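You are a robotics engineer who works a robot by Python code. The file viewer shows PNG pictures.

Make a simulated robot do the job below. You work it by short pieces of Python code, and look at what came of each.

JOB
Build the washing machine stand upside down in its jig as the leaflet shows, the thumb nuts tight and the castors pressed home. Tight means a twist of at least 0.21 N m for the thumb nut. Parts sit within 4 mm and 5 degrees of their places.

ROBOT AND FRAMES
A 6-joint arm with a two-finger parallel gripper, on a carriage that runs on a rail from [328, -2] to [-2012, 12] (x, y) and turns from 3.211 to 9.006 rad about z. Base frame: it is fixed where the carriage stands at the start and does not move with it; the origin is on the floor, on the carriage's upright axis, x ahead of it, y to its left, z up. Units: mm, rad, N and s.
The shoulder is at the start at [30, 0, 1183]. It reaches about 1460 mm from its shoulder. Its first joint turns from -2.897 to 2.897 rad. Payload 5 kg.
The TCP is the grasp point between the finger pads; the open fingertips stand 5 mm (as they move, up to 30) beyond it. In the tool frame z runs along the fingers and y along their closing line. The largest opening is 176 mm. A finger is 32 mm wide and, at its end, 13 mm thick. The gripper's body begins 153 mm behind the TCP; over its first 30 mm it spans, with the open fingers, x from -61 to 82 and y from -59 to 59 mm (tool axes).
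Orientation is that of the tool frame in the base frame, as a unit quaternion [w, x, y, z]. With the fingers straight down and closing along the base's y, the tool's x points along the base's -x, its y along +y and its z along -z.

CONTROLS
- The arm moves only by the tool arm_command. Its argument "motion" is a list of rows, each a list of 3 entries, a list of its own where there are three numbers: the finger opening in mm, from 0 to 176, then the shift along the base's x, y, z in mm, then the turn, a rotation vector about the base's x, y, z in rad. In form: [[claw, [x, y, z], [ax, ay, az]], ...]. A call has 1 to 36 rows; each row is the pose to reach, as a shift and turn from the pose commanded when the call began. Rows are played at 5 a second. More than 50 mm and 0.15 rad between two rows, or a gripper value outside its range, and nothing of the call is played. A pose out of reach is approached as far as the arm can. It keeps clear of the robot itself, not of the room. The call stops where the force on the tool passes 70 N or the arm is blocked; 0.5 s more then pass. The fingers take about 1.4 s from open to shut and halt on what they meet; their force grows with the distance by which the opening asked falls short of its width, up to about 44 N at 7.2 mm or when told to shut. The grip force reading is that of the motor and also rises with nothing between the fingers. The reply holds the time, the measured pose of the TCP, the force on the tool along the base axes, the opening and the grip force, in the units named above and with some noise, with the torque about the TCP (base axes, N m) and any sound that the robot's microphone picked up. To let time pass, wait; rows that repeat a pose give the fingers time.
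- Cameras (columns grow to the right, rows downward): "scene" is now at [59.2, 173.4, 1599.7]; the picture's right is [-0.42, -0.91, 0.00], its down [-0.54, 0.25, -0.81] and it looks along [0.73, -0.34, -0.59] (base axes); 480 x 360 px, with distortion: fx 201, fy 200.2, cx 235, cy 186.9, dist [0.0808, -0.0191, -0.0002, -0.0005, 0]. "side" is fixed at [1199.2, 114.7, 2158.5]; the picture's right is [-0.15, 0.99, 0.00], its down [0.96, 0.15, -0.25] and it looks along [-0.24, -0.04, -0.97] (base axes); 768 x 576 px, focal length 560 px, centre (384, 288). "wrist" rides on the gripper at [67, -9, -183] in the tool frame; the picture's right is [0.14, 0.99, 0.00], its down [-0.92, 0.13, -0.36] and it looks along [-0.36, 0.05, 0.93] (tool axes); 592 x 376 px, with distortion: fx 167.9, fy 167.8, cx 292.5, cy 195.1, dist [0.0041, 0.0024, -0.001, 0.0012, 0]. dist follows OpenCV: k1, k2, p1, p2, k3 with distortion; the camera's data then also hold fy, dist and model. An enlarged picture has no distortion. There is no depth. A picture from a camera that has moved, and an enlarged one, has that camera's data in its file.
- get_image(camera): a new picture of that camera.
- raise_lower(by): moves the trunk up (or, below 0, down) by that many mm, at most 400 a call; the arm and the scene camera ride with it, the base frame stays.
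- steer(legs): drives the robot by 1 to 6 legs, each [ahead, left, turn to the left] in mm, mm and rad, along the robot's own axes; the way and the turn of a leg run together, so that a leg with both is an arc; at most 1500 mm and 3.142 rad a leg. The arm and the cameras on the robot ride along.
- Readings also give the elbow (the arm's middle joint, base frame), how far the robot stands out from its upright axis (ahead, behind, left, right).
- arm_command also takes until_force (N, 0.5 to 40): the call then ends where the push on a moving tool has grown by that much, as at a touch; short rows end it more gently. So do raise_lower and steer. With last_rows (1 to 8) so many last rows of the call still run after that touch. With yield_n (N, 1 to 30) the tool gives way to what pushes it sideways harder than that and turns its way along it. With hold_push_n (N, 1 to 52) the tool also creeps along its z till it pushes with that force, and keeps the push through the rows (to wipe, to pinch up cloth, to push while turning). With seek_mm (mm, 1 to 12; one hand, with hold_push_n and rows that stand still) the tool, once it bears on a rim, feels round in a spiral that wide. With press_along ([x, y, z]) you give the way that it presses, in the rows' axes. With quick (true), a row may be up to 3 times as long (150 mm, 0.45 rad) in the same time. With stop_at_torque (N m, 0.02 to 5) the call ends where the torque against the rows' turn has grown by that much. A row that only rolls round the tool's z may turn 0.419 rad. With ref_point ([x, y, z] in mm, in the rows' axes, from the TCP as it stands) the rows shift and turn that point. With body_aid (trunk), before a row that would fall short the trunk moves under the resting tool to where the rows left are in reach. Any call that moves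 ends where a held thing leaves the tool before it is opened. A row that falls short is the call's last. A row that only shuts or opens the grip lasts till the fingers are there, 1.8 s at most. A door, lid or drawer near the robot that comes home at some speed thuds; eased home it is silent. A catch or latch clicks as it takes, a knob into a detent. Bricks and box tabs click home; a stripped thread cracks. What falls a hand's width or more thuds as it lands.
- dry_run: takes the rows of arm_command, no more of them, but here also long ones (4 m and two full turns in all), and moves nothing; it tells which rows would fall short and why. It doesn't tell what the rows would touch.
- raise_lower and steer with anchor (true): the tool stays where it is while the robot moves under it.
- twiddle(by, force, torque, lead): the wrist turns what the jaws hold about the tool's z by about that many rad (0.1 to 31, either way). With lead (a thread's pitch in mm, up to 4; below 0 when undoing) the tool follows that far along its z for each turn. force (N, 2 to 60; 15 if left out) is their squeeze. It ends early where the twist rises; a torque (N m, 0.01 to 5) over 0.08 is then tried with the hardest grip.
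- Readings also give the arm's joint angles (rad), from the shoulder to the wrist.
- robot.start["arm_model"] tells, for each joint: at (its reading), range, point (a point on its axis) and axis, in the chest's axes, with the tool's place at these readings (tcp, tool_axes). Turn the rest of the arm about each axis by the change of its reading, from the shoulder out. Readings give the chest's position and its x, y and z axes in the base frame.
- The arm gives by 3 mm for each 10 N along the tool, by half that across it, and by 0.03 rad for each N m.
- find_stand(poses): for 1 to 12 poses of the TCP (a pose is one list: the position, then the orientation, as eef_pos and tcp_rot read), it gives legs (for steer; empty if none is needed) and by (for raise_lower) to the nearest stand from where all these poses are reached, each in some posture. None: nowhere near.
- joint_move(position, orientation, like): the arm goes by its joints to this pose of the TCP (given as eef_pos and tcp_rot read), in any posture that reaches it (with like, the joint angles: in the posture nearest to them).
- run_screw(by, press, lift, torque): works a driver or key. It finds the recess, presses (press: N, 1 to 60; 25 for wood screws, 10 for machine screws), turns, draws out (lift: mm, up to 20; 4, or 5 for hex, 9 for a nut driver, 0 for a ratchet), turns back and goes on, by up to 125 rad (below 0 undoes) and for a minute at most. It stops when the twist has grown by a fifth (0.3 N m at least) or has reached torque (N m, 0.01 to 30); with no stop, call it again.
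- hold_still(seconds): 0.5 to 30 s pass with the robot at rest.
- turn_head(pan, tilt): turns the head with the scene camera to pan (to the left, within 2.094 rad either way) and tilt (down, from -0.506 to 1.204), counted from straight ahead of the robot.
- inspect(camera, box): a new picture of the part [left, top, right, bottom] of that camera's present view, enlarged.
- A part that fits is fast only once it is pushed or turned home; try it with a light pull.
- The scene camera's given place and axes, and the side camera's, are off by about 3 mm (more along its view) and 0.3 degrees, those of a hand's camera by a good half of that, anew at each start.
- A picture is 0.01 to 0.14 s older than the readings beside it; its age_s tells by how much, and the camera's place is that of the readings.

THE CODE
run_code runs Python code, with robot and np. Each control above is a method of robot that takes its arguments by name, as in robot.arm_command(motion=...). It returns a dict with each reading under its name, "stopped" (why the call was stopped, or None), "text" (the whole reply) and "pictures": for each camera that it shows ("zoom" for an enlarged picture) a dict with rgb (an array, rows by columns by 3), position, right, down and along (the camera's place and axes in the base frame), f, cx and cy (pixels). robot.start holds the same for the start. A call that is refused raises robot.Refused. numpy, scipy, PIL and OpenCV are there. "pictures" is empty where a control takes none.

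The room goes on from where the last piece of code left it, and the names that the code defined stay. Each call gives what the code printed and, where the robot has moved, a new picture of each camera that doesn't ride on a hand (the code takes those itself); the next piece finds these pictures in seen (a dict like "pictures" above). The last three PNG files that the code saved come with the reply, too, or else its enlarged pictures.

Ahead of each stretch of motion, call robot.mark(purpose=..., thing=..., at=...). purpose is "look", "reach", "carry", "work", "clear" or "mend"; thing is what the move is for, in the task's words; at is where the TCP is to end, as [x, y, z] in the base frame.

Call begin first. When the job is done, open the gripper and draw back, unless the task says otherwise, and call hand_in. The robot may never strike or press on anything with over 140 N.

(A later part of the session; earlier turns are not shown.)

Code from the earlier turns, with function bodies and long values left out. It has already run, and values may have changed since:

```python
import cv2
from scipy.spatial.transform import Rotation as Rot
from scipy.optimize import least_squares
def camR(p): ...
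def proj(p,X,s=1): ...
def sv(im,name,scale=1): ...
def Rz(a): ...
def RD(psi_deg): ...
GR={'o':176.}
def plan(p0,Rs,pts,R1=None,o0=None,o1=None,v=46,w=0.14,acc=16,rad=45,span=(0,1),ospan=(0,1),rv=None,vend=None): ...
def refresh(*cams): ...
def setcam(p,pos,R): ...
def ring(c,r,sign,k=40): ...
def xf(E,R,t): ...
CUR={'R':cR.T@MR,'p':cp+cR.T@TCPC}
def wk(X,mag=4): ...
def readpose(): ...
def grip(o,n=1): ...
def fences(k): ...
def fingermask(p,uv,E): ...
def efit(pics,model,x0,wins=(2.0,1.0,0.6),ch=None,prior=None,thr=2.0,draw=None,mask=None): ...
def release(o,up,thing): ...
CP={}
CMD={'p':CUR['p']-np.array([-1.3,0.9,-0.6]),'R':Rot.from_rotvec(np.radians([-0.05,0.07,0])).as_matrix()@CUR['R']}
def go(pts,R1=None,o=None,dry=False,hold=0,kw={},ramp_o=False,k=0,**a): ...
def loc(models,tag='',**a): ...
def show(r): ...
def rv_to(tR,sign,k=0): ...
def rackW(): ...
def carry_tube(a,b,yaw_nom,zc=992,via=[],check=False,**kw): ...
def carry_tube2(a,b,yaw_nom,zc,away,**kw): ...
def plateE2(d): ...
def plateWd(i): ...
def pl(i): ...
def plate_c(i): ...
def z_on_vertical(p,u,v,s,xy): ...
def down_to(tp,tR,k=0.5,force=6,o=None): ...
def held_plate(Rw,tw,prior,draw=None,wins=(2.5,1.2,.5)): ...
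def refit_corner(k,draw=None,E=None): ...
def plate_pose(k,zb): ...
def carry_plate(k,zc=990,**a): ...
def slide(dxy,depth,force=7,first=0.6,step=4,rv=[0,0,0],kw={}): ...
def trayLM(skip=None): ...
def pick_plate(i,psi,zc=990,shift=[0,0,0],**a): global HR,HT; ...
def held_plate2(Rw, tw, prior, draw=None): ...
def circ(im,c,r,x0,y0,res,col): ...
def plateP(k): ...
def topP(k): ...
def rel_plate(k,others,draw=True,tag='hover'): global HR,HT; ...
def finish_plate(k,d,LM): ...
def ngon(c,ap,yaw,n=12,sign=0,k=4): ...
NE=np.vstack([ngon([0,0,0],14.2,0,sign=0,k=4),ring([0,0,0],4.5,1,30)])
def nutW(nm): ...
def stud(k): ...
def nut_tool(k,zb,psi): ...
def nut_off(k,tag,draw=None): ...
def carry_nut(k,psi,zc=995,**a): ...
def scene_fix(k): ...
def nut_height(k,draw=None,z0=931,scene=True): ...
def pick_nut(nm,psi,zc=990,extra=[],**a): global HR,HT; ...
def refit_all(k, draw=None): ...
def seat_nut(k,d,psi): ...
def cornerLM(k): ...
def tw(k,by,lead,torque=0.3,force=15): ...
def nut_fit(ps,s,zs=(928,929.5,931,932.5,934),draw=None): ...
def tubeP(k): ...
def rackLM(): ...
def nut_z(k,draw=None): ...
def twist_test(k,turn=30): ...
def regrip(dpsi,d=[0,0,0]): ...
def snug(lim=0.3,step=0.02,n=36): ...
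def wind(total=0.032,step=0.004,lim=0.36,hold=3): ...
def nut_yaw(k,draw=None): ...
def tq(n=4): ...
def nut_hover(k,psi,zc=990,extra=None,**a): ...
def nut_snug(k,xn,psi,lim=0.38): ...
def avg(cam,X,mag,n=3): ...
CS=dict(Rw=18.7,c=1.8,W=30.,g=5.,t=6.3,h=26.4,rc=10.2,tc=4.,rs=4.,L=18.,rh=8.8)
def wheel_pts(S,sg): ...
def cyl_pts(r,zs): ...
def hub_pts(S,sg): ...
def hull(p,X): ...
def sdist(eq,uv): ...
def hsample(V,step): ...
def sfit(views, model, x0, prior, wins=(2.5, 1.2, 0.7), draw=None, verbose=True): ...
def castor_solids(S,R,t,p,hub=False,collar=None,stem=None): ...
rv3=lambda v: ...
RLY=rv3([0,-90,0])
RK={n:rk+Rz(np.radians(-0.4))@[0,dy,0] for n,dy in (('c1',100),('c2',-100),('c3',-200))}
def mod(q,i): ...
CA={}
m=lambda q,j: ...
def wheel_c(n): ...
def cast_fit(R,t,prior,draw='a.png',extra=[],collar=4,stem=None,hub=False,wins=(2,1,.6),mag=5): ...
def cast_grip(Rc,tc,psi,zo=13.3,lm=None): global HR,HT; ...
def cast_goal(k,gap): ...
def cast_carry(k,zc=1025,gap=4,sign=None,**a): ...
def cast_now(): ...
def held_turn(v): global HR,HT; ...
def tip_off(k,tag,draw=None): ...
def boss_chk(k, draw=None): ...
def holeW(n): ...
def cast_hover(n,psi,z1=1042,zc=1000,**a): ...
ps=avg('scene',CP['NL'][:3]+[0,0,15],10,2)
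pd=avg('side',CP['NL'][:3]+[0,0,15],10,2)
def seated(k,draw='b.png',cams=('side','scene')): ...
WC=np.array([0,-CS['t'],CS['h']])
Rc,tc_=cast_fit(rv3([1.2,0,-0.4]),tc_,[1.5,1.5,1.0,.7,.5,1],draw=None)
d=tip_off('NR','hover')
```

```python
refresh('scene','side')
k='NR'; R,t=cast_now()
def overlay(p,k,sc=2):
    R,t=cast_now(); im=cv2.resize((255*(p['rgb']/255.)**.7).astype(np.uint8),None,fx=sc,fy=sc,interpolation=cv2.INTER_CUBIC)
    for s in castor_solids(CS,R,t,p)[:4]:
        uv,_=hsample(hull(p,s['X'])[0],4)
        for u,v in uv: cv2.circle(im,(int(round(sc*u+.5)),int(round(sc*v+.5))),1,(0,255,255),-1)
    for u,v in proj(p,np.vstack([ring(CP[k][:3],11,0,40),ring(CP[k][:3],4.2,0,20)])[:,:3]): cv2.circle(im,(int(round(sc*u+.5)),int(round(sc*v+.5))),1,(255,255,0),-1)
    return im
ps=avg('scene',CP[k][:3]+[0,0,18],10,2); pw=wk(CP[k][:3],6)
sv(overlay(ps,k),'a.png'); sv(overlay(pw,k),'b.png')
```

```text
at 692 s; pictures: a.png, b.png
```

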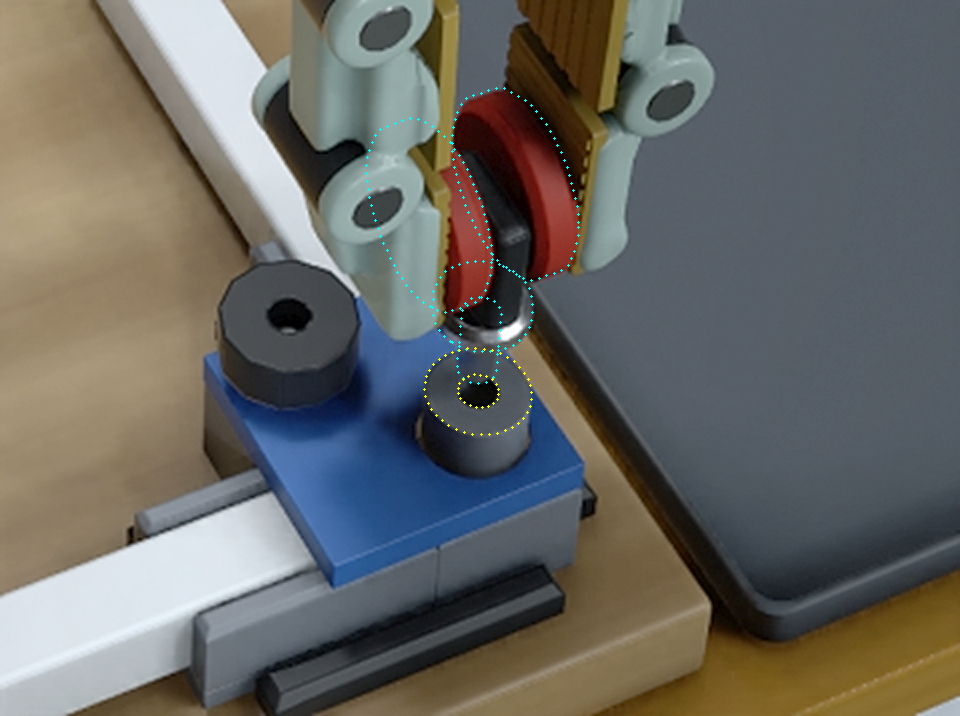

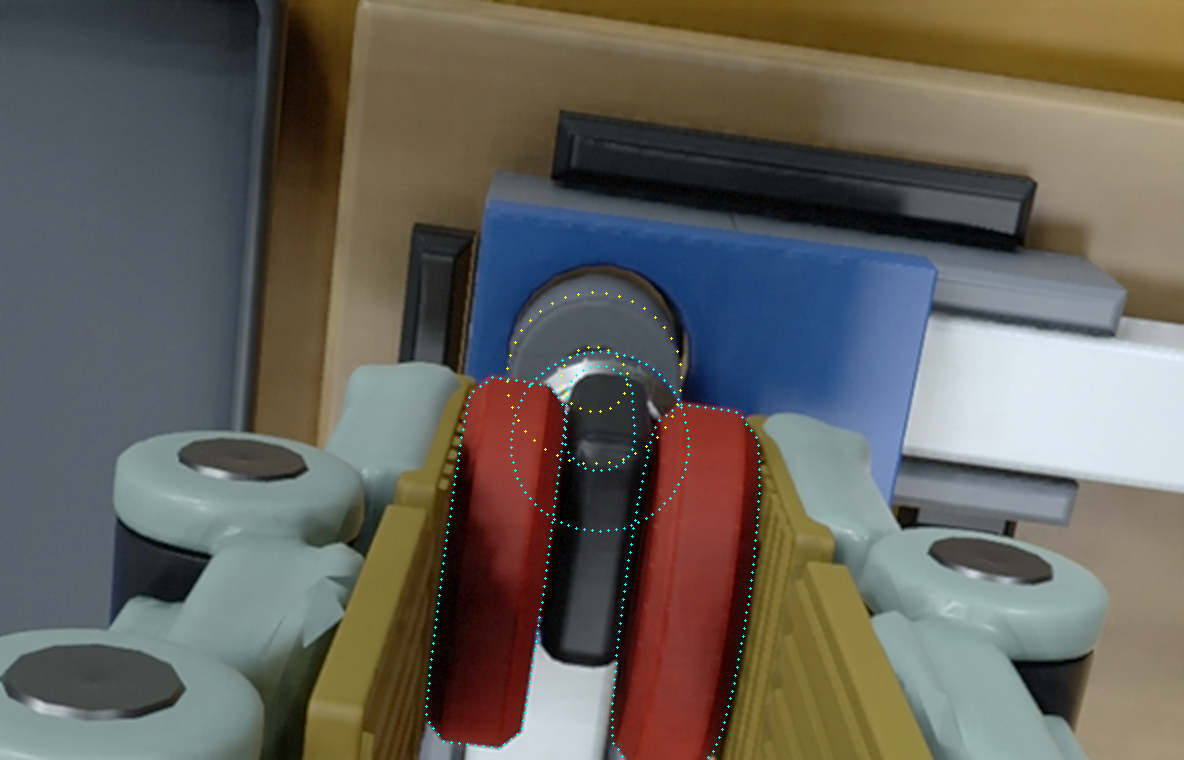

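```python
def cast_press(k,d,force=16):
    R,t=cast_now(); Rg,_=cast_goal(k,0); rv=0.7*Rot.from_matrix(Rg@R.T).as_rotvec()
    tip=t+R@[0,0,-CS['L']]; dd=d+np.cross(rv,tip-CUR['p'])
    robot.mark(purpose='work',thing='castor',at=(CUR['p']-[0,0,d[2]+18]).round().tolist())
    r=slide([-dd[0],-dd[1]],d[2]+26,force=force,first=min(2.0,max(0.4,d[2]-2)),step=3.5,rv=rv)
    return r,tip_off(k,'down')
def cast_pull(k):
    r=robot.arm_command(motion=[[GR['o'],[0,0,1.2*(i+1)],[0,0,0]] for i in range(7)],until_force=5); show(r)
    CUR['p'],CUR['R']=readpose(); d=tip_off(k,'pull'); CMD['p'][2]=CUR['p'][2]; return r,d
r,d=cast_press('NR',d)
if 'snap' in r['text'] and d[2]<-16: r,d=cast_pull('NR')
```

```text
t 694.9 pos [776.2, -133.0, 963.6] psi -0.3 F [5.9, 1.7, 2.0] T [0.03, 0.28, -0.01] open 29.5 grip 35.1
   | heard: snap
   | stopped in row 11: the force on the tool changed by as much as was asked; the commanded pose now lies on the row's line, as far along as the tool got
   read [ 777.53 -132.15  964.15] -cmd [ 1.96  0.94 10.89] [-0.1   0.59 -0.5 ]
   went down 24.299009275026037
located [ 776.63 -132.47  964.47] -aim [-0.9  -0.32  0.32] [0.06 0.02 0.  ] -read [-0.9  -0.32  0.32] [0.06 0.02 0.  ] {'n': [63, 54, 45], 'med': 0.139}
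   located - cmd [1.06 0.61 0.32] [-0.04  0.61 -0.49]
tip - boss [  0.11  -0.1  -17.37] tilt [0.35 0.09]
t 696.1 pos [776.0, -133.0, 963.6] psi -0.3 F [4.1, -1.1, 0.6] T [0.09, 0.22, 0.04] open 29.5 grip 35.0
   | stopped in row 3: the force on the tool changed by as much as was asked; the commanded pose now lies on the row's line, as far along as the tool got
located [ 776.62 -132.54  963.08] -aim [ 0.32  0.09 -0.33] [-0.01 -0.03 -0.04] -read [ 0.32  0.09 -0.33] [-0.01 -0.03 -0.04] {'n': [69, 57, 42], 'med': 0.168}
   located - cmd [ 1.05  0.55 -1.07] [-0.04  0.48 -0.49]
tip - boss [  0.24  -0.17 -18.77] tilt [0.21 0.1 ]
at 696 s; pictures: scene, side, 1212_zoom.png, 1213_zoom.png, 1214_zoom.png
```

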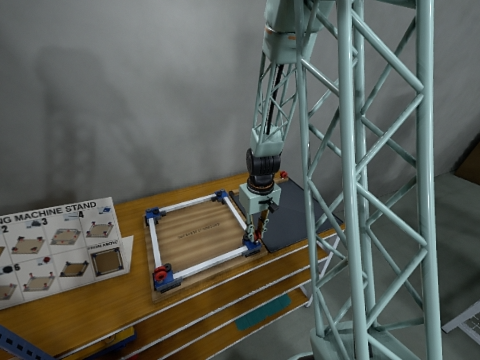

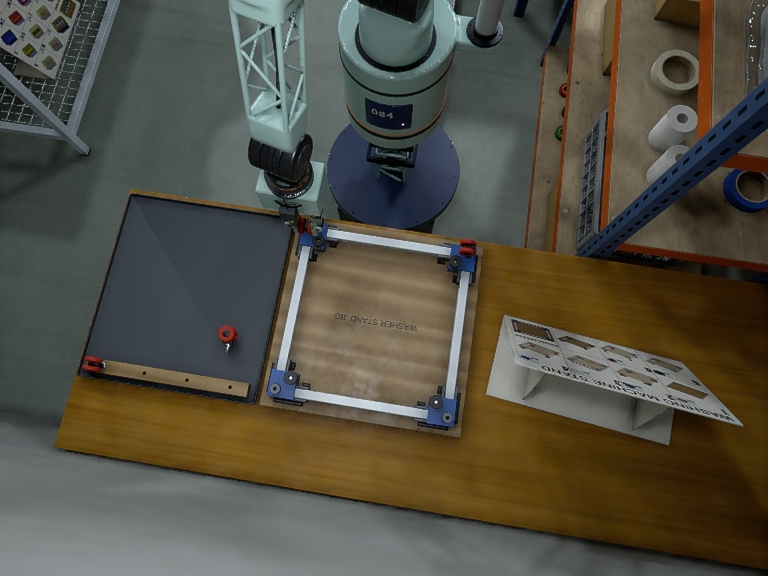

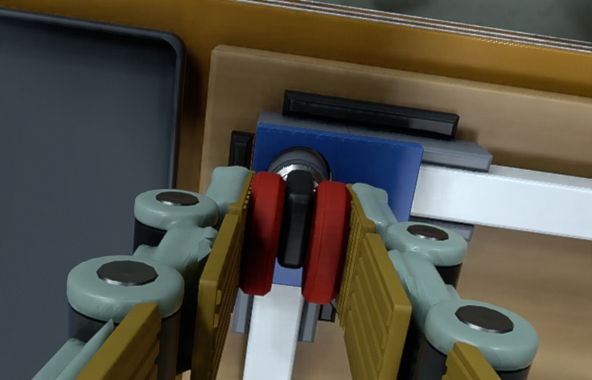

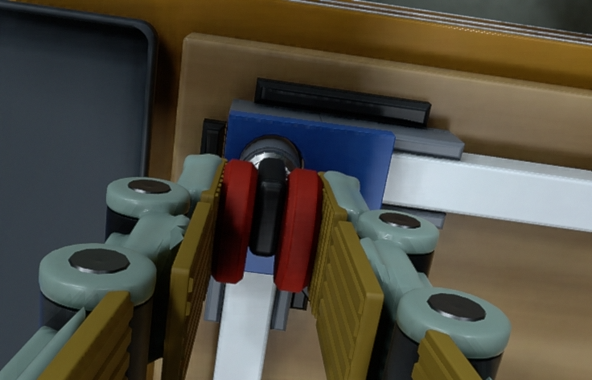

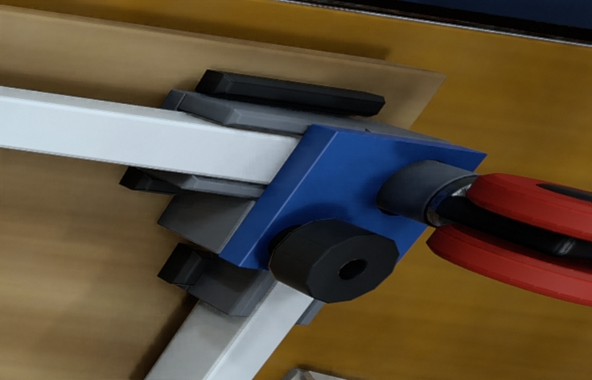

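```python
CA['c3']=(rv3([1.15,0,-0.35]),RK['c3']+[-0.1,-0.1,0.3])
release(48,70,'castor')
cast_hover('c3',89.6)
loc([rackW(),holeW('c2')],'hover')
Rc,tc_=cast_fit(*CA['c3'],[1.5,1.5,1.0,.01,.5,1],collar=None)
refresh('scene','side'); refit_all('FL'); x=seated('NR')
```

```text
t 697.5 pos [775.9, -133.0, 963.5] psi -0.3 F [0.5, -1.0, 0.4] T [-0.01, 0.02, -0.02] open 48.3 grip 0.3
   | mean force: [-0.08, -0.13, 0.02]
t 701.5 pos [1156.6, -554.5, 932.9] psi 89.4 F [0.4, 1.5, -0.1] T [-0.08, -0.05, 0.0] open 48.3 grip 0.1
   read [1155.7  -553.82  933.95] -cmd [-0.76  0.54  1.28] [ 0.24  0.07 -0.32]
located [1156.38 -554.21  933.93] -aim [ 0.67 -0.39 -0.02] [ 0.01 -0.01 -0.  ] -read [ 0.67 -0.39 -0.02] [ 0.01 -0.01 -0.  ] {'n': [54, 51], 'med': 0.079}
   located - cmd [-0.09  0.15  1.26] [ 0.25  0.06 -0.32]
castor change [ 0.01  0.1  -0.05  0.    0.15 -0.13] {'n': [92, 60], 'med': 0.087} 
  collar [1156.46 -546.29  879.57] axis tilt [ 0.15 -1.15] wheel in tool [ 0.17 -0.13 28.31]
FL [1152.62  243.11  923.    -91.01] moved [ 0.14 -0.01 -0.    0.01] off [ 0.6  -0.65] {'n': [134], 'med': 0.098}
scene shift [0.03 0.44] {'n': [70], 'med': 0.144}
NR wheel centre off nominal (castor axes) [-0.   -0.49  0.42] turn [-0.25 -0.13] {'n': [85, 65, 30, 56, 44, 31], 'med': 0.095}
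at 701 s; pictures: scene, side, a.png, b.png
```

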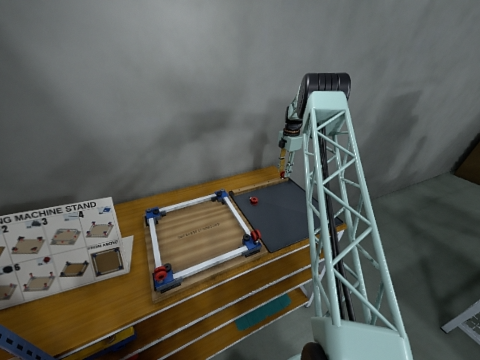

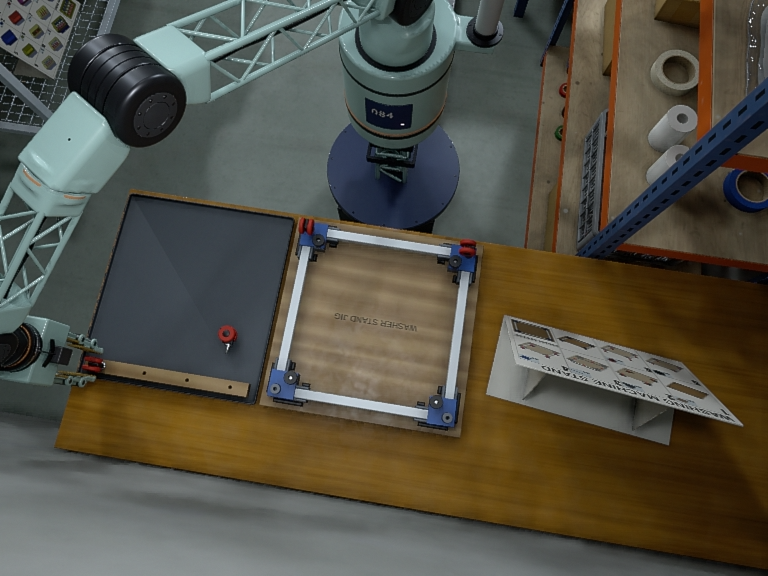

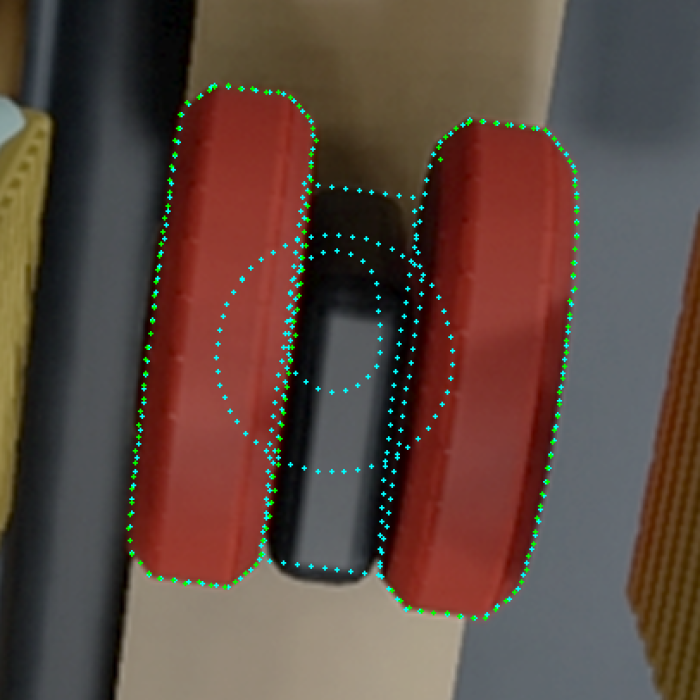

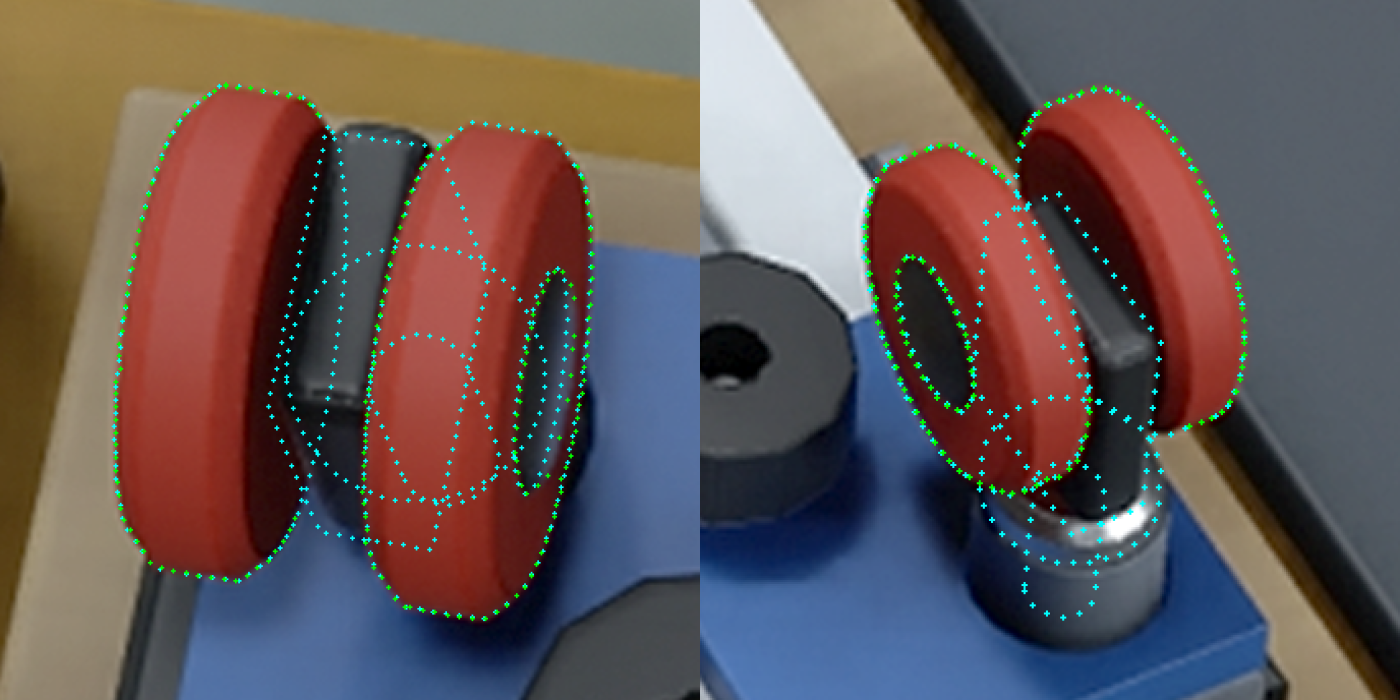

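```python
c=tc_+Rc@WC
CS.update(t=7.75,h=26.4,L=17.9); WC=np.array([0,-CS['t'],CS['h']])
Rc=rv3([0.6,0.1,-0.45]); tc_=c-Rc@WC
down_to(c+[0,0,13.3],RD(89.6),k=0.85,force=6)
r=grip(20); assert 26<r['opening']<34
CUR['p'],CUR['R']=(CUR['p']+readpose()[0])/2,readpose()[1]
loc([rackW(),holeW('c2')],'pick')
R2,t2=cast_fit(Rc,tc_,[1.5,1,.5,.01,.3,1],collar=None)
HR,HT=CUR['R'].T@R2,CUR['R'].T@(t2-CUR['p']); print(HR,HT)
cast_carry('FL')
d=tip_off('FL','hover')
refresh('scene','side'); k='FL'
ps=avg('scene',CP[k][:3]+[0,0,18],12,2); pw=wk(CP[k][:3],6)
sv(overlay(ps,k),'a.png'); sv(overlay(pw,k),'b.png')
```

```text
t 702.4 pos [1154.6, -553.0, 918.1] psi 89.5 F [0.6, 0.7, -0.6] T [0.0, -0.02, 0.0] open 48.3 grip 0.0
   read [1155.34 -552.75  918.93] -cmd [-1.2   1.64  1.09] [ 0.17  0.13 -0.34]
t 703.4 pos [1154.8, -553.0, 918.5] psi 89.5 F [-0.4, 0.2, 0.3] T [0.0, -0.05, 0.0] open 29.6 grip 34.7
   | mean force: [0.51, 0.12, 0.06]
located [1155.49 -553.19  919.06] -aim [-0.   -0.06 -0.23] [-0.01 -0.    0.02] -read [-0.   -0.06 -0.23] [-0.01 -0.    0.02] {'n': [56, 52], 'med': 0.07}
   located - cmd [-1.06  1.2   1.22] [ 0.15  0.06 -0.33]
castor change [-1.13 -0.04 -0.03  0.   -0.33  0.  ] {'n': [59, 26], 'med': 0.076} 
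  collar [1155.51 -546.27  879.27] axis tilt [-0.23 -0.6 ] wheel in tool [ 1.1   0.13 13.48]
[[-0.   -1.    0.01]
 [-1.    0.    0.  ]
 [-0.   -0.01 -1.  ]] [-6.96  0.03 39.79]
t 708.4 pos [1145.5, 243.0, 984.3] psi -0.6 F [-1.2, 1.0, 0.5] T [-0.03, 0.01, 0.0] open 29.6 grip 34.9
   read [1144.92  243.95  985.18] -cmd [-1.2   0.97  0.41] [ 0.01 -0.14 -0.28]
located [1145.18  243.23  984.9 ] -aim [ 0.25 -0.72 -0.28] [ 0.   -0.02 -0.02] -read [ 0.25 -0.72 -0.28] [ 0.   -0.02 -0.02] {'n': [57, 61, 106], 'med': 0.095}
   located - cmd [-0.94  0.26  0.13] [ 0.01 -0.16 -0.3 ]
tip - boss [-0.78  0.24  4.15] tilt [-0.16 -0.01]
at 708 s; pictures: scene, side, a.png, b.png
```

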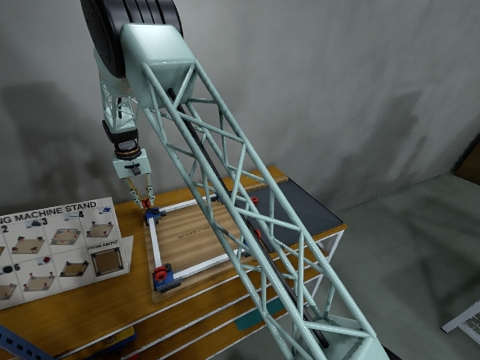

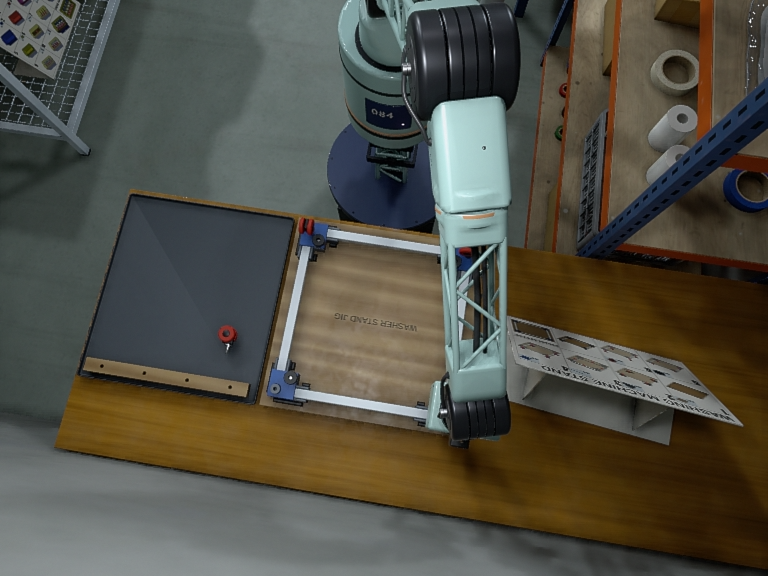

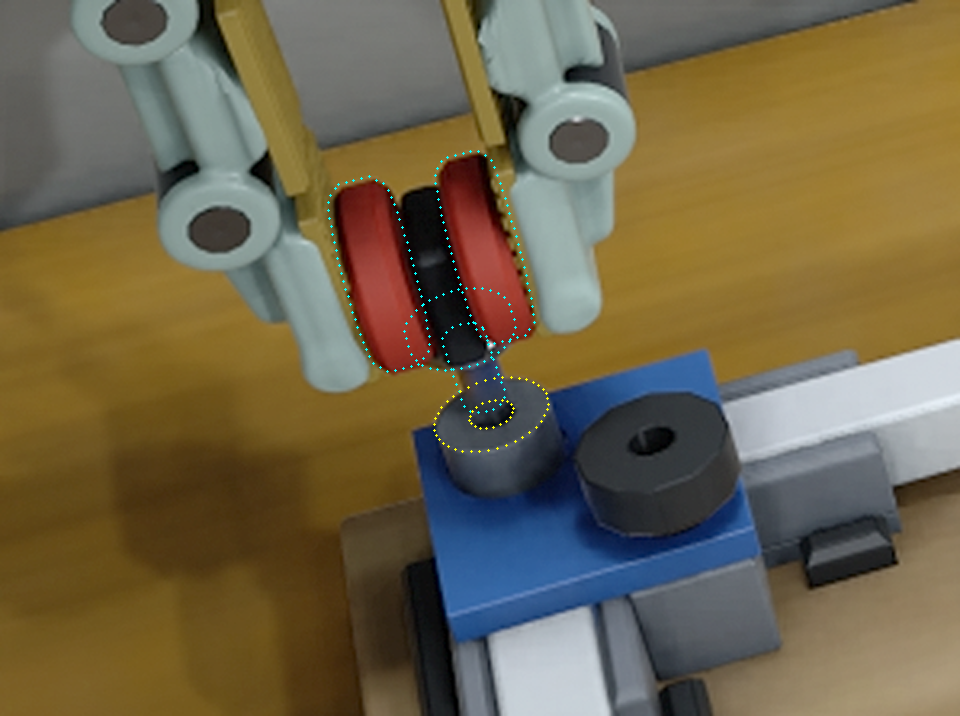

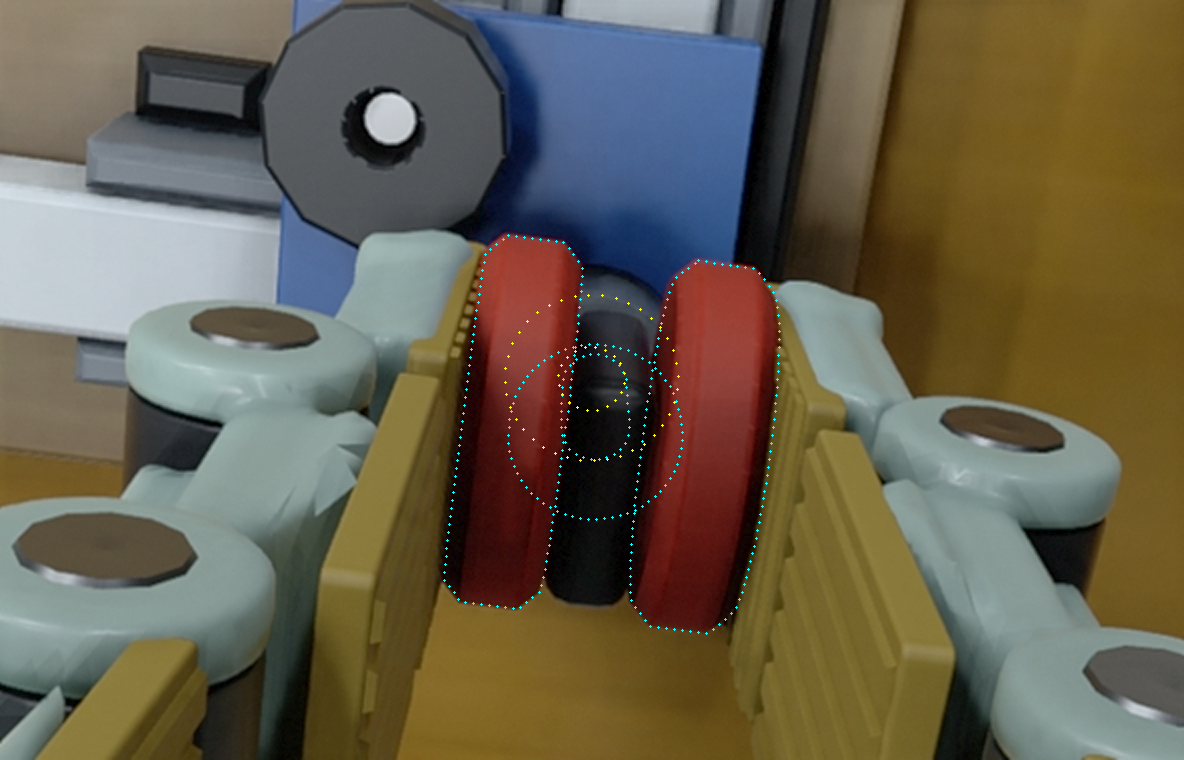

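```python
r,d=cast_press('FL',d)
if 'snap' in r['text'] and d[2]<-16: r,d=cast_pull('FL')
```

```text
t 711.0 pos [1145.5, 243.1, 962.1] psi -0.7 F [-4.0, 1.8, 4.4] T [0.03, -0.02, 0.01] open 29.6 grip 35.5
   | heard: snap
   | stopped in row 10: the force on the tool changed by as much as was asked; the commanded pose now lies on the row's line, as far along as the tool got
   read [1145.51  244.25  962.26] -cmd [-1.5   1.53  7.64] [ 0.24 -0.53 -0.48]
   went down 22.64194066315656
located [1145.83  243.3   962.97] -aim [ 0.32 -0.95  0.72] [-0.02 -0.03  0.06] -read [ 0.32 -0.95  0.72] [-0.02 -0.03  0.06] {'n': [47, 60, 32], 'med': 0.082}
   located - cmd [-1.19  0.58  0.72] [ 0.23 -0.56 -0.42]
tip - boss [  0.16   0.52 -17.74] tilt [-0.44 -0.21]
t 711.9 pos [1145.5, 243.1, 962.1] psi -0.7 F [-3.7, 2.0, 0.3] T [0.03, -0.02, 0.03] open 29.6 grip 35.1
   | stopped in row 2: the force on the tool changed by as much as was asked; the commanded pose now lies on the row's line, as far along as the tool got
located [1145.82  243.12  963.52] -aim [-0.37 -0.72 -0.21] [-0.05 -0.   -0.03] -read [-0.37 -0.72 -0.21] [-0.05 -0.   -0.03] {'n': [56, 61, 37], 'med': 0.098}
   located - cmd [-1.19  0.4   1.26] [ 0.28 -0.44 -0.36]
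tip - boss [  0.03   0.4  -17.21] tilt [-0.32 -0.27]
at 712 s; pictures: scene, side, 1260_zoom.png, 1261_zoom.png, 1262_zoom.png
```

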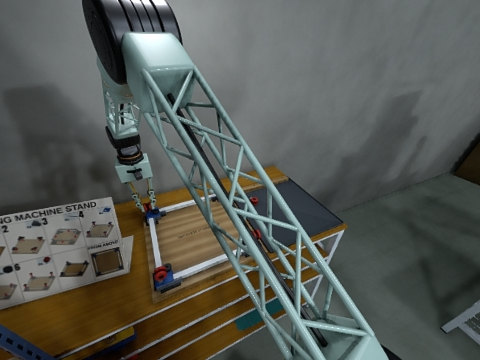

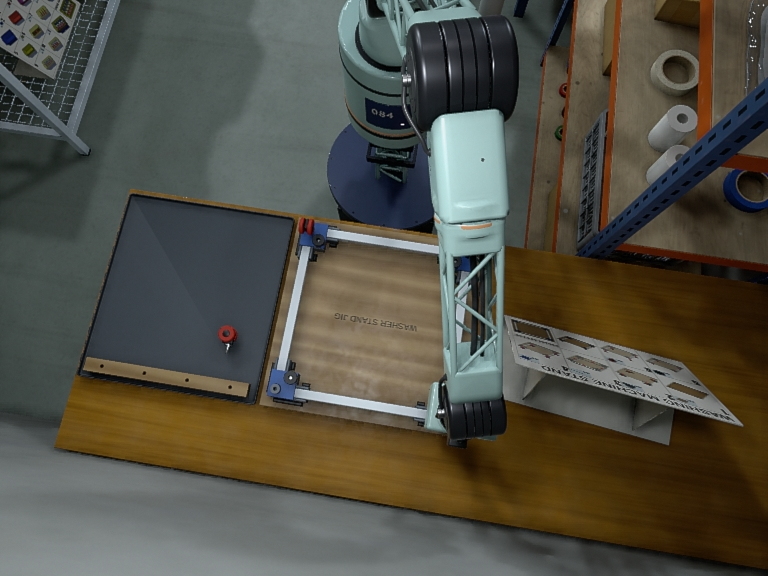

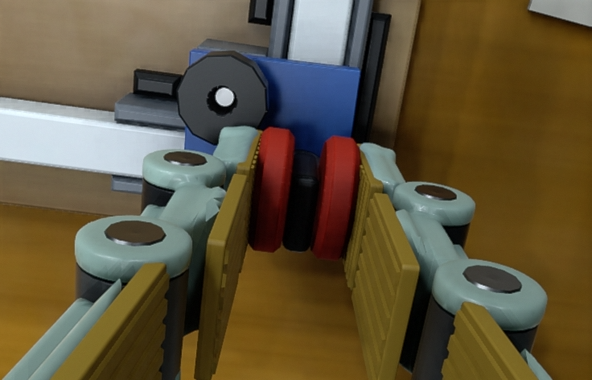

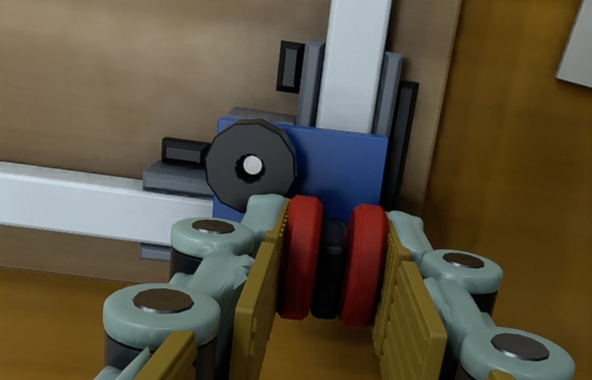

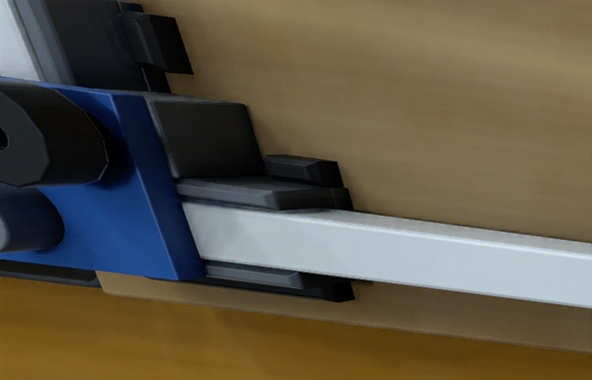

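```python
refresh('side'); refit_all('FR')
pL=avg('side',[1052,-276,880],10)
c4=np.array([1040.9,-279.8,872.7])
def poseL(q):
    R=rv3([q[4],q[5],q[3]-.4])@RLY; return R,c4+q[:3]-R@WC
x,info=sfit([pL],lambda q,j:castor_solids(CS,*poseL(q),pL,hub=True,stem=2,collar=4),np.zeros(6),[2,2,.2,3,.3,.5],draw='a.png'); print(x,info)
CA['c4']=poseL(x); cw=wheel_c('c4'); yaw=x[3]-.4; print(cw,CA['c4'][1]+CA['c4'][0]@[0,0,-CS['L']])
s=np.sqrt(.5); RP=Rz(np.radians(yaw))@np.array([[s,0,s],[0,-1,0],[s,0,-s]]).T
print(RP,np.linalg.det(RP))
TPp=np.array([cw[0],cw[1],0])+Rz(np.radians(yaw))@[8-25.5*s,0,871.8+25.5*s]; print(TPp)
HRp,HTp=RP.T@CA['c4'][0],RP.T@(CA['c4'][1]-TPp)
Rg,tg=cast_goal('FR',-18); RQ=Rg@HRp.T; TQ=tg-RQ@HTp; print(RQ,TQ)
def quat(R): q=Rot.from_matrix(R).as_quat(); return [q[3],q[0],q[1],q[2]]
print(robot.find_stand(poses=[list(TPp)+quat(RP),list(TQ)+quat(RQ)])['text'][-300:])
for sg in (1,-1):
    rv=rv_to(RP,sg); p0=CMD['p']; print(sg,np.degrees(rv))
    rows=[[50,[0,0,70],[0,0,0]]]+[[50,((TPp+[-30,0,60]-p0)*f+np.array([0,0,70])*(1-f)).tolist(),(rv*f).tolist()] for f in (.25,.5,.75,1)]+[[50,(TPp-p0).tolist(),rv.tolist()]]
    t=robot.dry_run(motion=rows)['text']; print([l for l in t.split('\n') if not any(l.startswith(k) for k in('clock','eef_pos','tcp_rot','contact','wrist_t','opening','grip_f','elbow','trunk t','robot x','stands','chest','head'))])
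print(robot.start['arm_model'])
```

```text
FR [1148.34 -136.76  923.    179.14] moved [-0.08 -0.06 -0.   -0.09] off [-1.04 -0.54] {'n': [124], 'med': 0.09}
[-0.   -0.   -0.03  2.97 -0.15 -0.16] {'n': [65, 34, 9, 18, 58], 'med': 0.055}
[1040.9  -279.8   872.67] [1084.8  -270.07  872.77]
[[ 0.71  0.04  0.71]
 [ 0.03 -1.    0.03]
 [ 0.71  0.   -0.71]] 1.0
[1030.88 -280.25  889.83]
[[-0.71  0.01  0.71]
 [ 0.01  1.   -0.01]
 [-0.71  0.   -0.71]] [1131.21 -128.85  959.28]
legs: []
by: 0.0
1 [-68.75  -1.74 169.21]
['would fall short: row 5, 6 (row 5: joint 4 at its end (1 is at the shoulder); short by 127.0 mm and 0.733 rad; another posture of the arm reaches the last pose; with body_aid the robot looks for a place from which the rows are in reach)']
-1 [  66.76    1.69 -164.3 ]
['every row is in reach']
{'at': [0.48381, 0.48328, 0.0, 1.7647, 0.0, 0.89361, -0.48381], 'range': [[-2.86234, 2.86234], [-1.46608, 2.05949], [0.0, 0.0], [0.03491, 2.56563], [-2.86234, 2.86234], [-2.00713, 2.00713], [-3.00197, 3.00197]], 'point': [[30.0, 0.0, -178.0], [30.0, 0.0, 0.0], [110.2, -42.1, 172.6], [332.5, -158.9, 554.3], [461.3, -226.6, 495.0], [682.0, -342.5, 294.6], [682.0, -342.5, 224.6]], 'axis': [[0.0, 0.0, -1.0], [0.4651, 0.8853, 0.0], [0.0, 0.0, 0.0], [0.4651, 0.8853, 0.0], [0.6899, -0.3624, -0.6266], [0.4651, 0.8853, 0.0], [0.0, 0.0, -1.0]], 'slides': [False, False, False, False, False, False, False], 'tcp': [682.0, -342.6, -38.4], 'tool_axes': [[-1.0, -0.0001, 0.0], [-0.0001, 1.0, 0.0], [0.0, 0.0, -1.0]]}
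at 712 s; pictures: scene, side, a.png
```

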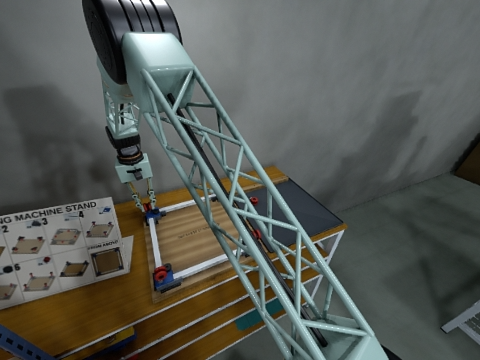

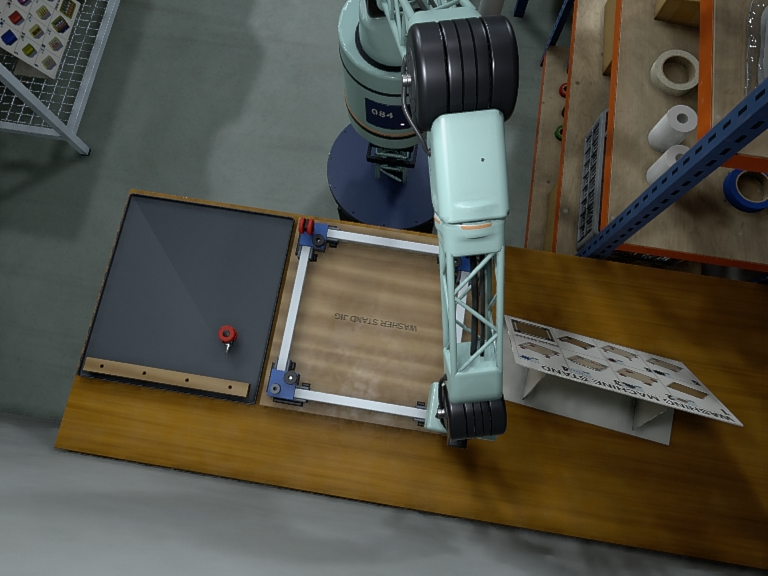

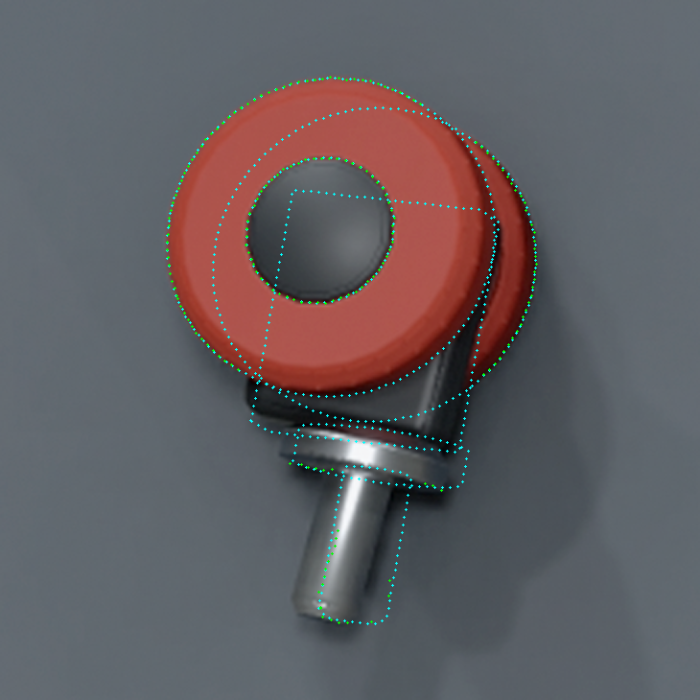

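```python
x,info=sfit([pL],lambda q,j:castor_solids(CS,*poseL(q),pL,hub=True,stem=2,collar=4),[0,0,0,-1.5,0,0],[2,2,.2,1,.3,.5],wins=(.8,.5),draw='a.png'); print(x,info)
CA['c4']=poseL(x); cw=wheel_c('c4'); yaw=x[3]-.4; print(cw,CA['c4'][1]+CA['c4'][0]@[0,0,-CS['L']],yaw)
AM=robot.start['arm_model']; CH=np.array([259.3,-1.7,1183.4]); JI=[0,1,3,4,5,6]
def fk(q,links=False):
    R=np.eye(3); t=np.zeros(3); P=[]
    for i,a in zip(JI,q):
        ax=np.array(AM['axis'][i]); ax/=np.linalg.norm(ax); p=np.array(AM['point'][i]); Ri=Rot.from_rotvec(ax*(a-AM['at'][i])).as_matrix()
        P.append(R@p+t+CH); t=R@(p-Ri@p)+t; R=R@Ri
    out=R@AM['tcp']+t+CH,R@np.array(AM['tool_axes']).T
    return (*out,P) if links else out
def ik(p,R,q0):
    f=lambda q:np.r_[fk(q)[0]-p,300*Rot.from_matrix(fk(q)[1]@R.T).as_rotvec(),0.5*(q-q0)]
    return least_squares(f,q0).x
qn=np.array(r['joint angles'])[JI]; print(qn,fk(qn)[0],CUR['p'])
def jpath(q,p0,R0_,pts,R1,every=2,**a):
    pl_=plan(p0,R0_,pts,R1,None,20,**a); Q=[q]
    for o,P,v in pl_:
        Q.append(ik(P,Rot.from_rotvec(v).as_matrix()@R0_,Q[-1]))
    Q=np.array(Q); print(len(pl_),'rows; max step',np.degrees(np.abs(np.diff(Q,axis=0)).max(0)).round(1)); print(np.degrees(Q[::every]).round(0)); print(np.degrees(Q[-1]).round(0)); return Q[-1]
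def pickpose(al=45,a=8):
    sa,ca=np.sin(np.radians(al)),np.cos(np.radians(al))
    RP=Rz(np.radians(yaw))@np.array([[ca,0,sa],[0,-1,0],[sa,0,-ca]]).T
    return np.array([cw[0],cw[1],0])+Rz(np.radians(yaw))@[a-25.5*sa,0,860.5+16*sa+25.5*ca],RP
TPp,RP=pickpose()
HRp,HTp=RP.T@CA['c4'][0],RP.T@(CA['c4'][1]-TPp)
Rg,tg=cast_goal('FR',5); RQ=Rg@HRp.T; TQ=tg-RQ@HTp
p0=CMD['p']; hv=TPp-RP[:,2]*30+[0,0,10]
q1=jpath(qn,p0,CMD['R'],[[p0[0],p0[1],1042],hv+[-20,0,70],hv],RP,every=3,rv=rv_to(RP,-1),span=(.1,.95))
rvq=Rot.from_matrix(RQ@RP.T).as_rotvec(); a_=np.linalg.norm(rvq)
if rvq[2]<0: rvq=-rvq/a_*(2*np.pi-a_)
q2=jpath(q1,TPp,RP,[TPp+[0,0,130],TQ+[0,0,35],TQ],RQ,every=3,rv=rvq,span=(.1,.92))
```

```text
[-0.02 -0.   -0.03 -1.82 -0.12 -0.08] {'n': [66, 38, 13, 34, 58], 'med': 0.06}
[1040.88 -279.8   872.67] [1085.45 -273.77  872.72] -2.215991175598166
[-0.28  0.84  1.47  0.01  0.83  0.28] [1144.95  243.72  962.  ] [1145.82  243.12  963.52]
28 rows; max step [3.  2.8 3.6 8.7 2.8 3. ]
[[-16.  48.  84.   1.  48.  16.]
 [-14.  44.  84.   1.  53.  15.]
 [ -6.  40.  94.  14.  45.  20.]
 [  2.  37. 102.  29.  37.  21.]
 [  9.  36. 111.  50.  32.  17.]
 [ 15.  35. 118.  75.  29.   9.]
 [ 20.  35. 125. 100.  30.   1.]
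 [ 24.  35. 130. 122.  33.  -2.]
 [ 28.  36. 134. 138.  36.   2.]
 [ 29.  42. 133. 151.  41.   3.]]
[ 29.  44. 133. 152.  42.   2.]
27 rows; max step [1.2 2.5 2.5 1.9 1.9 8.4]
[[  29.   44.  133.  152.   42.    2.]
 [  28.   42.  131.  151.   39.   -3.]
 [  28.   39.  131.  148.   36.  -23.]
 [  27.   36.  130.  147.   34.  -44.]
 [  25.   35.  130.  148.   32.  -67.]
 [  22.   35.  129.  150.   31.  -90.]
 [  20.   35.  128.  153.   30. -114.]
 [  17.   35.  127.  156.   29. -138.]
 [  14.   36.  125.  160.   28. -162.]
 [  12.   39.  125.  164.   30. -174.]]
[  12.   39.  125.  164.   30. -174.]
at 712 s; pictures: a.png
```

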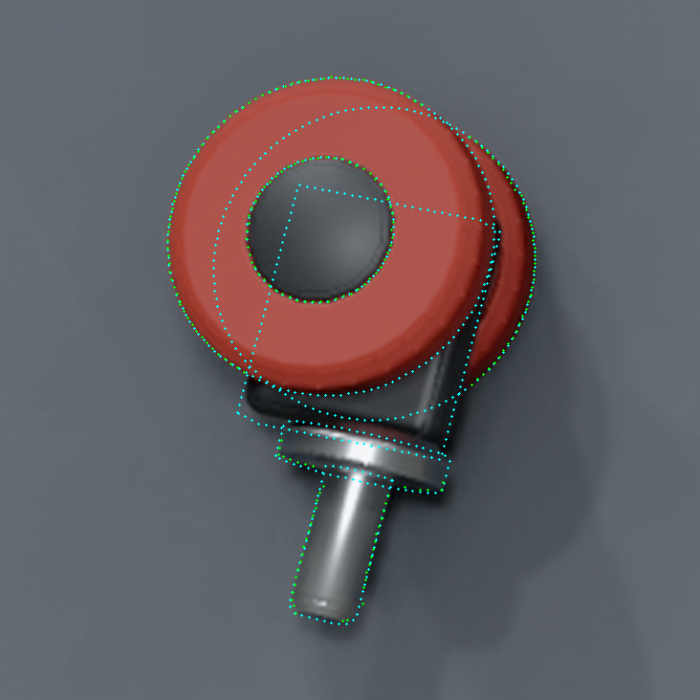

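```python
def pickpose(al=45,a=8,phi=0):
    sa,ca=np.sin(np.radians(al)),np.cos(np.radians(al)); Z=Rz(np.radians(yaw+phi))
    return np.array([cw[0],cw[1],0])+Z@[a-25.5*sa,0,860.5+16*sa+25.5*ca],Z@np.array([[ca,0,sa],[0,-1,0],[sa,0,-ca]]).T
for al in (45,50,54,58):
  for phi in (0,-3,-6):
    TPp,RP=pickpose(al,8,phi); HRp,HTp=RP.T@CA['c4'][0],RP.T@(CA['c4'][1]-TPp); out=[]
    qa=q1
    for i in range(3): qa=ik(TPp,RP,qa)
    for gap in (40,4,-24):
        Rg,tg=cast_goal('FR',gap); RQ=Rg@HRp.T; TQ=tg-RQ@HTp; qb=q2
        for i in range(3): qb=ik(TQ,RQ,qb)
        out.append(np.degrees(qb[2:]).round(0))
    print(al,phi,np.degrees(qa[2:]).round(0),*out)
```

```text
45 0 [130. 153.  43.   2.] [ 124.  162.   26. -172.] [ 125.  164.   30. -174.] [ 125.  165.   32. -175.]
45 -3 [131. 158.  43.   1.] [ 124.  155.   27. -164.] [ 124.  158.   30. -167.] [ 125.  160.   32. -169.]
45 -6 [131. 162.  43.   1.] [ 124.  149.   27. -157.] [ 124.  152.   30. -161.] [ 124.  154.   33. -163.]
50 0 [132. 154.  51.  -1.] [ 121.  157.   18. -166.] [ 122.  160.   21. -170.] [ 122.  162.   23. -172.]
50 -3 [133. 158.  52.  -1.] [ 121.  147.   18. -155.] [ 121.  152.   21. -161.] [ 122.  155.   24. -164.]
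50 -6 [134. 163.  52.  -1.] [ 121.  138.   20. -146.] [ 121.  144.   22. -152.] [ 121.  147.   25. -156.]
54 0 [134. 154.  58.  -3.] [ 119.  146.   11. -155.] [ 119.  154.   14. -163.] [ 119.  158.   16. -167.]
54 -3 [134. 158.  59.  -2.] [ 118.  132.   13. -141.] [ 119.  142.   15. -151.] [ 119.  147.   17. -156.]
54 -6 [135. 163.  60.  -2.] [ 118.  122.   15. -130.] [ 118.  132.   17. -140.] [ 119.  138.   19. -146.]
58 0 [135. 154.  65.  -4.] [ 116.  112.    6. -121.] [ 116.  137.    8. -146.] [ 117.  147.   10. -156.]
58 -3 [135. 158.  66.  -4.] [ 115.  100.    9. -108.] [ 116.  120.   10. -129.] [ 116.  131.   11. -140.]
58 -6 [136. 163.  67.  -3.] [ 115.   94.   12. -102.] [ 116.  110.   12. -118.] [ 116.  120.   14. -128.]
at 712 s; pictures: none, as the robot has not moved
```

```python
TPp,RP=pickpose(50,8,-3); hv=TPp-RP[:,2]*26+[0,0,10]
p0=CMD['p']; pts=[[p0[0],p0[1],1042],hv+[-20,0,70],hv]; kw=dict(rv=rv_to(RP,-1),span=(.1,.95))
q1=jpath(qn,p0,CMD['R'],pts,RP,every=4,**kw)
go(pts,RP,o=56,dry=True,**kw)
release(48,70,'castor')
robot.mark(purpose='reach',thing='castor',at=TPp.round().tolist())
r=go(pts,RP,o=56,**kw); print(np.degrees(r['joint angles']).round(0))
loc([rackW(),holeW('c1'),holeW('c2'),topP('FR')[:88],fences('FR')],'hover')
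Rc,tc_=cast_fit(*CA['c4'],[.5,2,2,1,.3,.3],collar=4,stem=3,hub=True,wins=(1.5,.8,.5))
refresh('scene','side'); x=seated('FL')
```

```text
28 rows; max step [3.1 2.9 3.8 9.4 3.1 3.8]
[[-16.  48.  84.   1.  48.  16.]
 [-11.  42.  88.   6.  50.  17.]
 [ -0.  38. 101.  27.  38.  17.]
 [ 10.  36. 112.  58.  31.   8.]
 [ 18.  35. 123.  95.  32.  -6.]
 [ 24.  36. 132. 125.  39. -12.]
 [ 28.  38. 137. 145.  45.  -5.]
 [ 28.  46. 136. 157.  52.  -1.]]
[ 28.  46. 136. 157.  52.  -1.]
28 every row is in reach
t 712.9 pos [1145.5, 243.1, 962.1] psi -0.7 F [-0.7, 0.1, -0.1] T [0.0, 0.01, 0.01] open 48.5 grip 0.1
   | mean force: [-0.54, 0.32, 0.44]
t 718.9 pos [1007.8, -279.4, 913.6] psi 174.6 F [0.6, 0.5, -0.6] T [0.06, -0.01, 0.04] open 56.4 grip 0.0
   read [1007.93 -279.62  914.41] -cmd [-1.63 -2.68 -1.45] [ 0.13  0.06 -0.03]
[ 29.  46.   0. 136. 157.  52.  -1.]
located [1009.51 -278.83  914.82] -aim [1.58 0.78 0.41] [ 0.05 -0.01 -0.04] -read [1.58 0.78 0.41] [ 0.05 -0.01 -0.04] {'n': [60, 72, 42, 95, 99], 'med': 0.095}
   located - cmd [-0.04 -1.89 -1.04] [ 0.18  0.04 -0.08]
castor change [-0.72 -0.23  0.09 -0.29  0.38  0.15] {'n': [69, 56, 17, 15, 52], 'med': 0.063} 
  collar [1067.49 -273.44  871.78] axis tilt [-57.24   2.51] wheel in tool [-12.71  -1.56  51.5 ]
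scene shift [0.59 0.13] {'n': [77], 'med': 0.15}
FL wheel centre off nominal (castor axes) [-0.   -0.16  0.17] turn [-0.46 -0.16] {'n': [95, 70, 25, 40, 37, 12], 'med': 0.093}
at 719 s; pictures: scene, side, a.png, b.png
```

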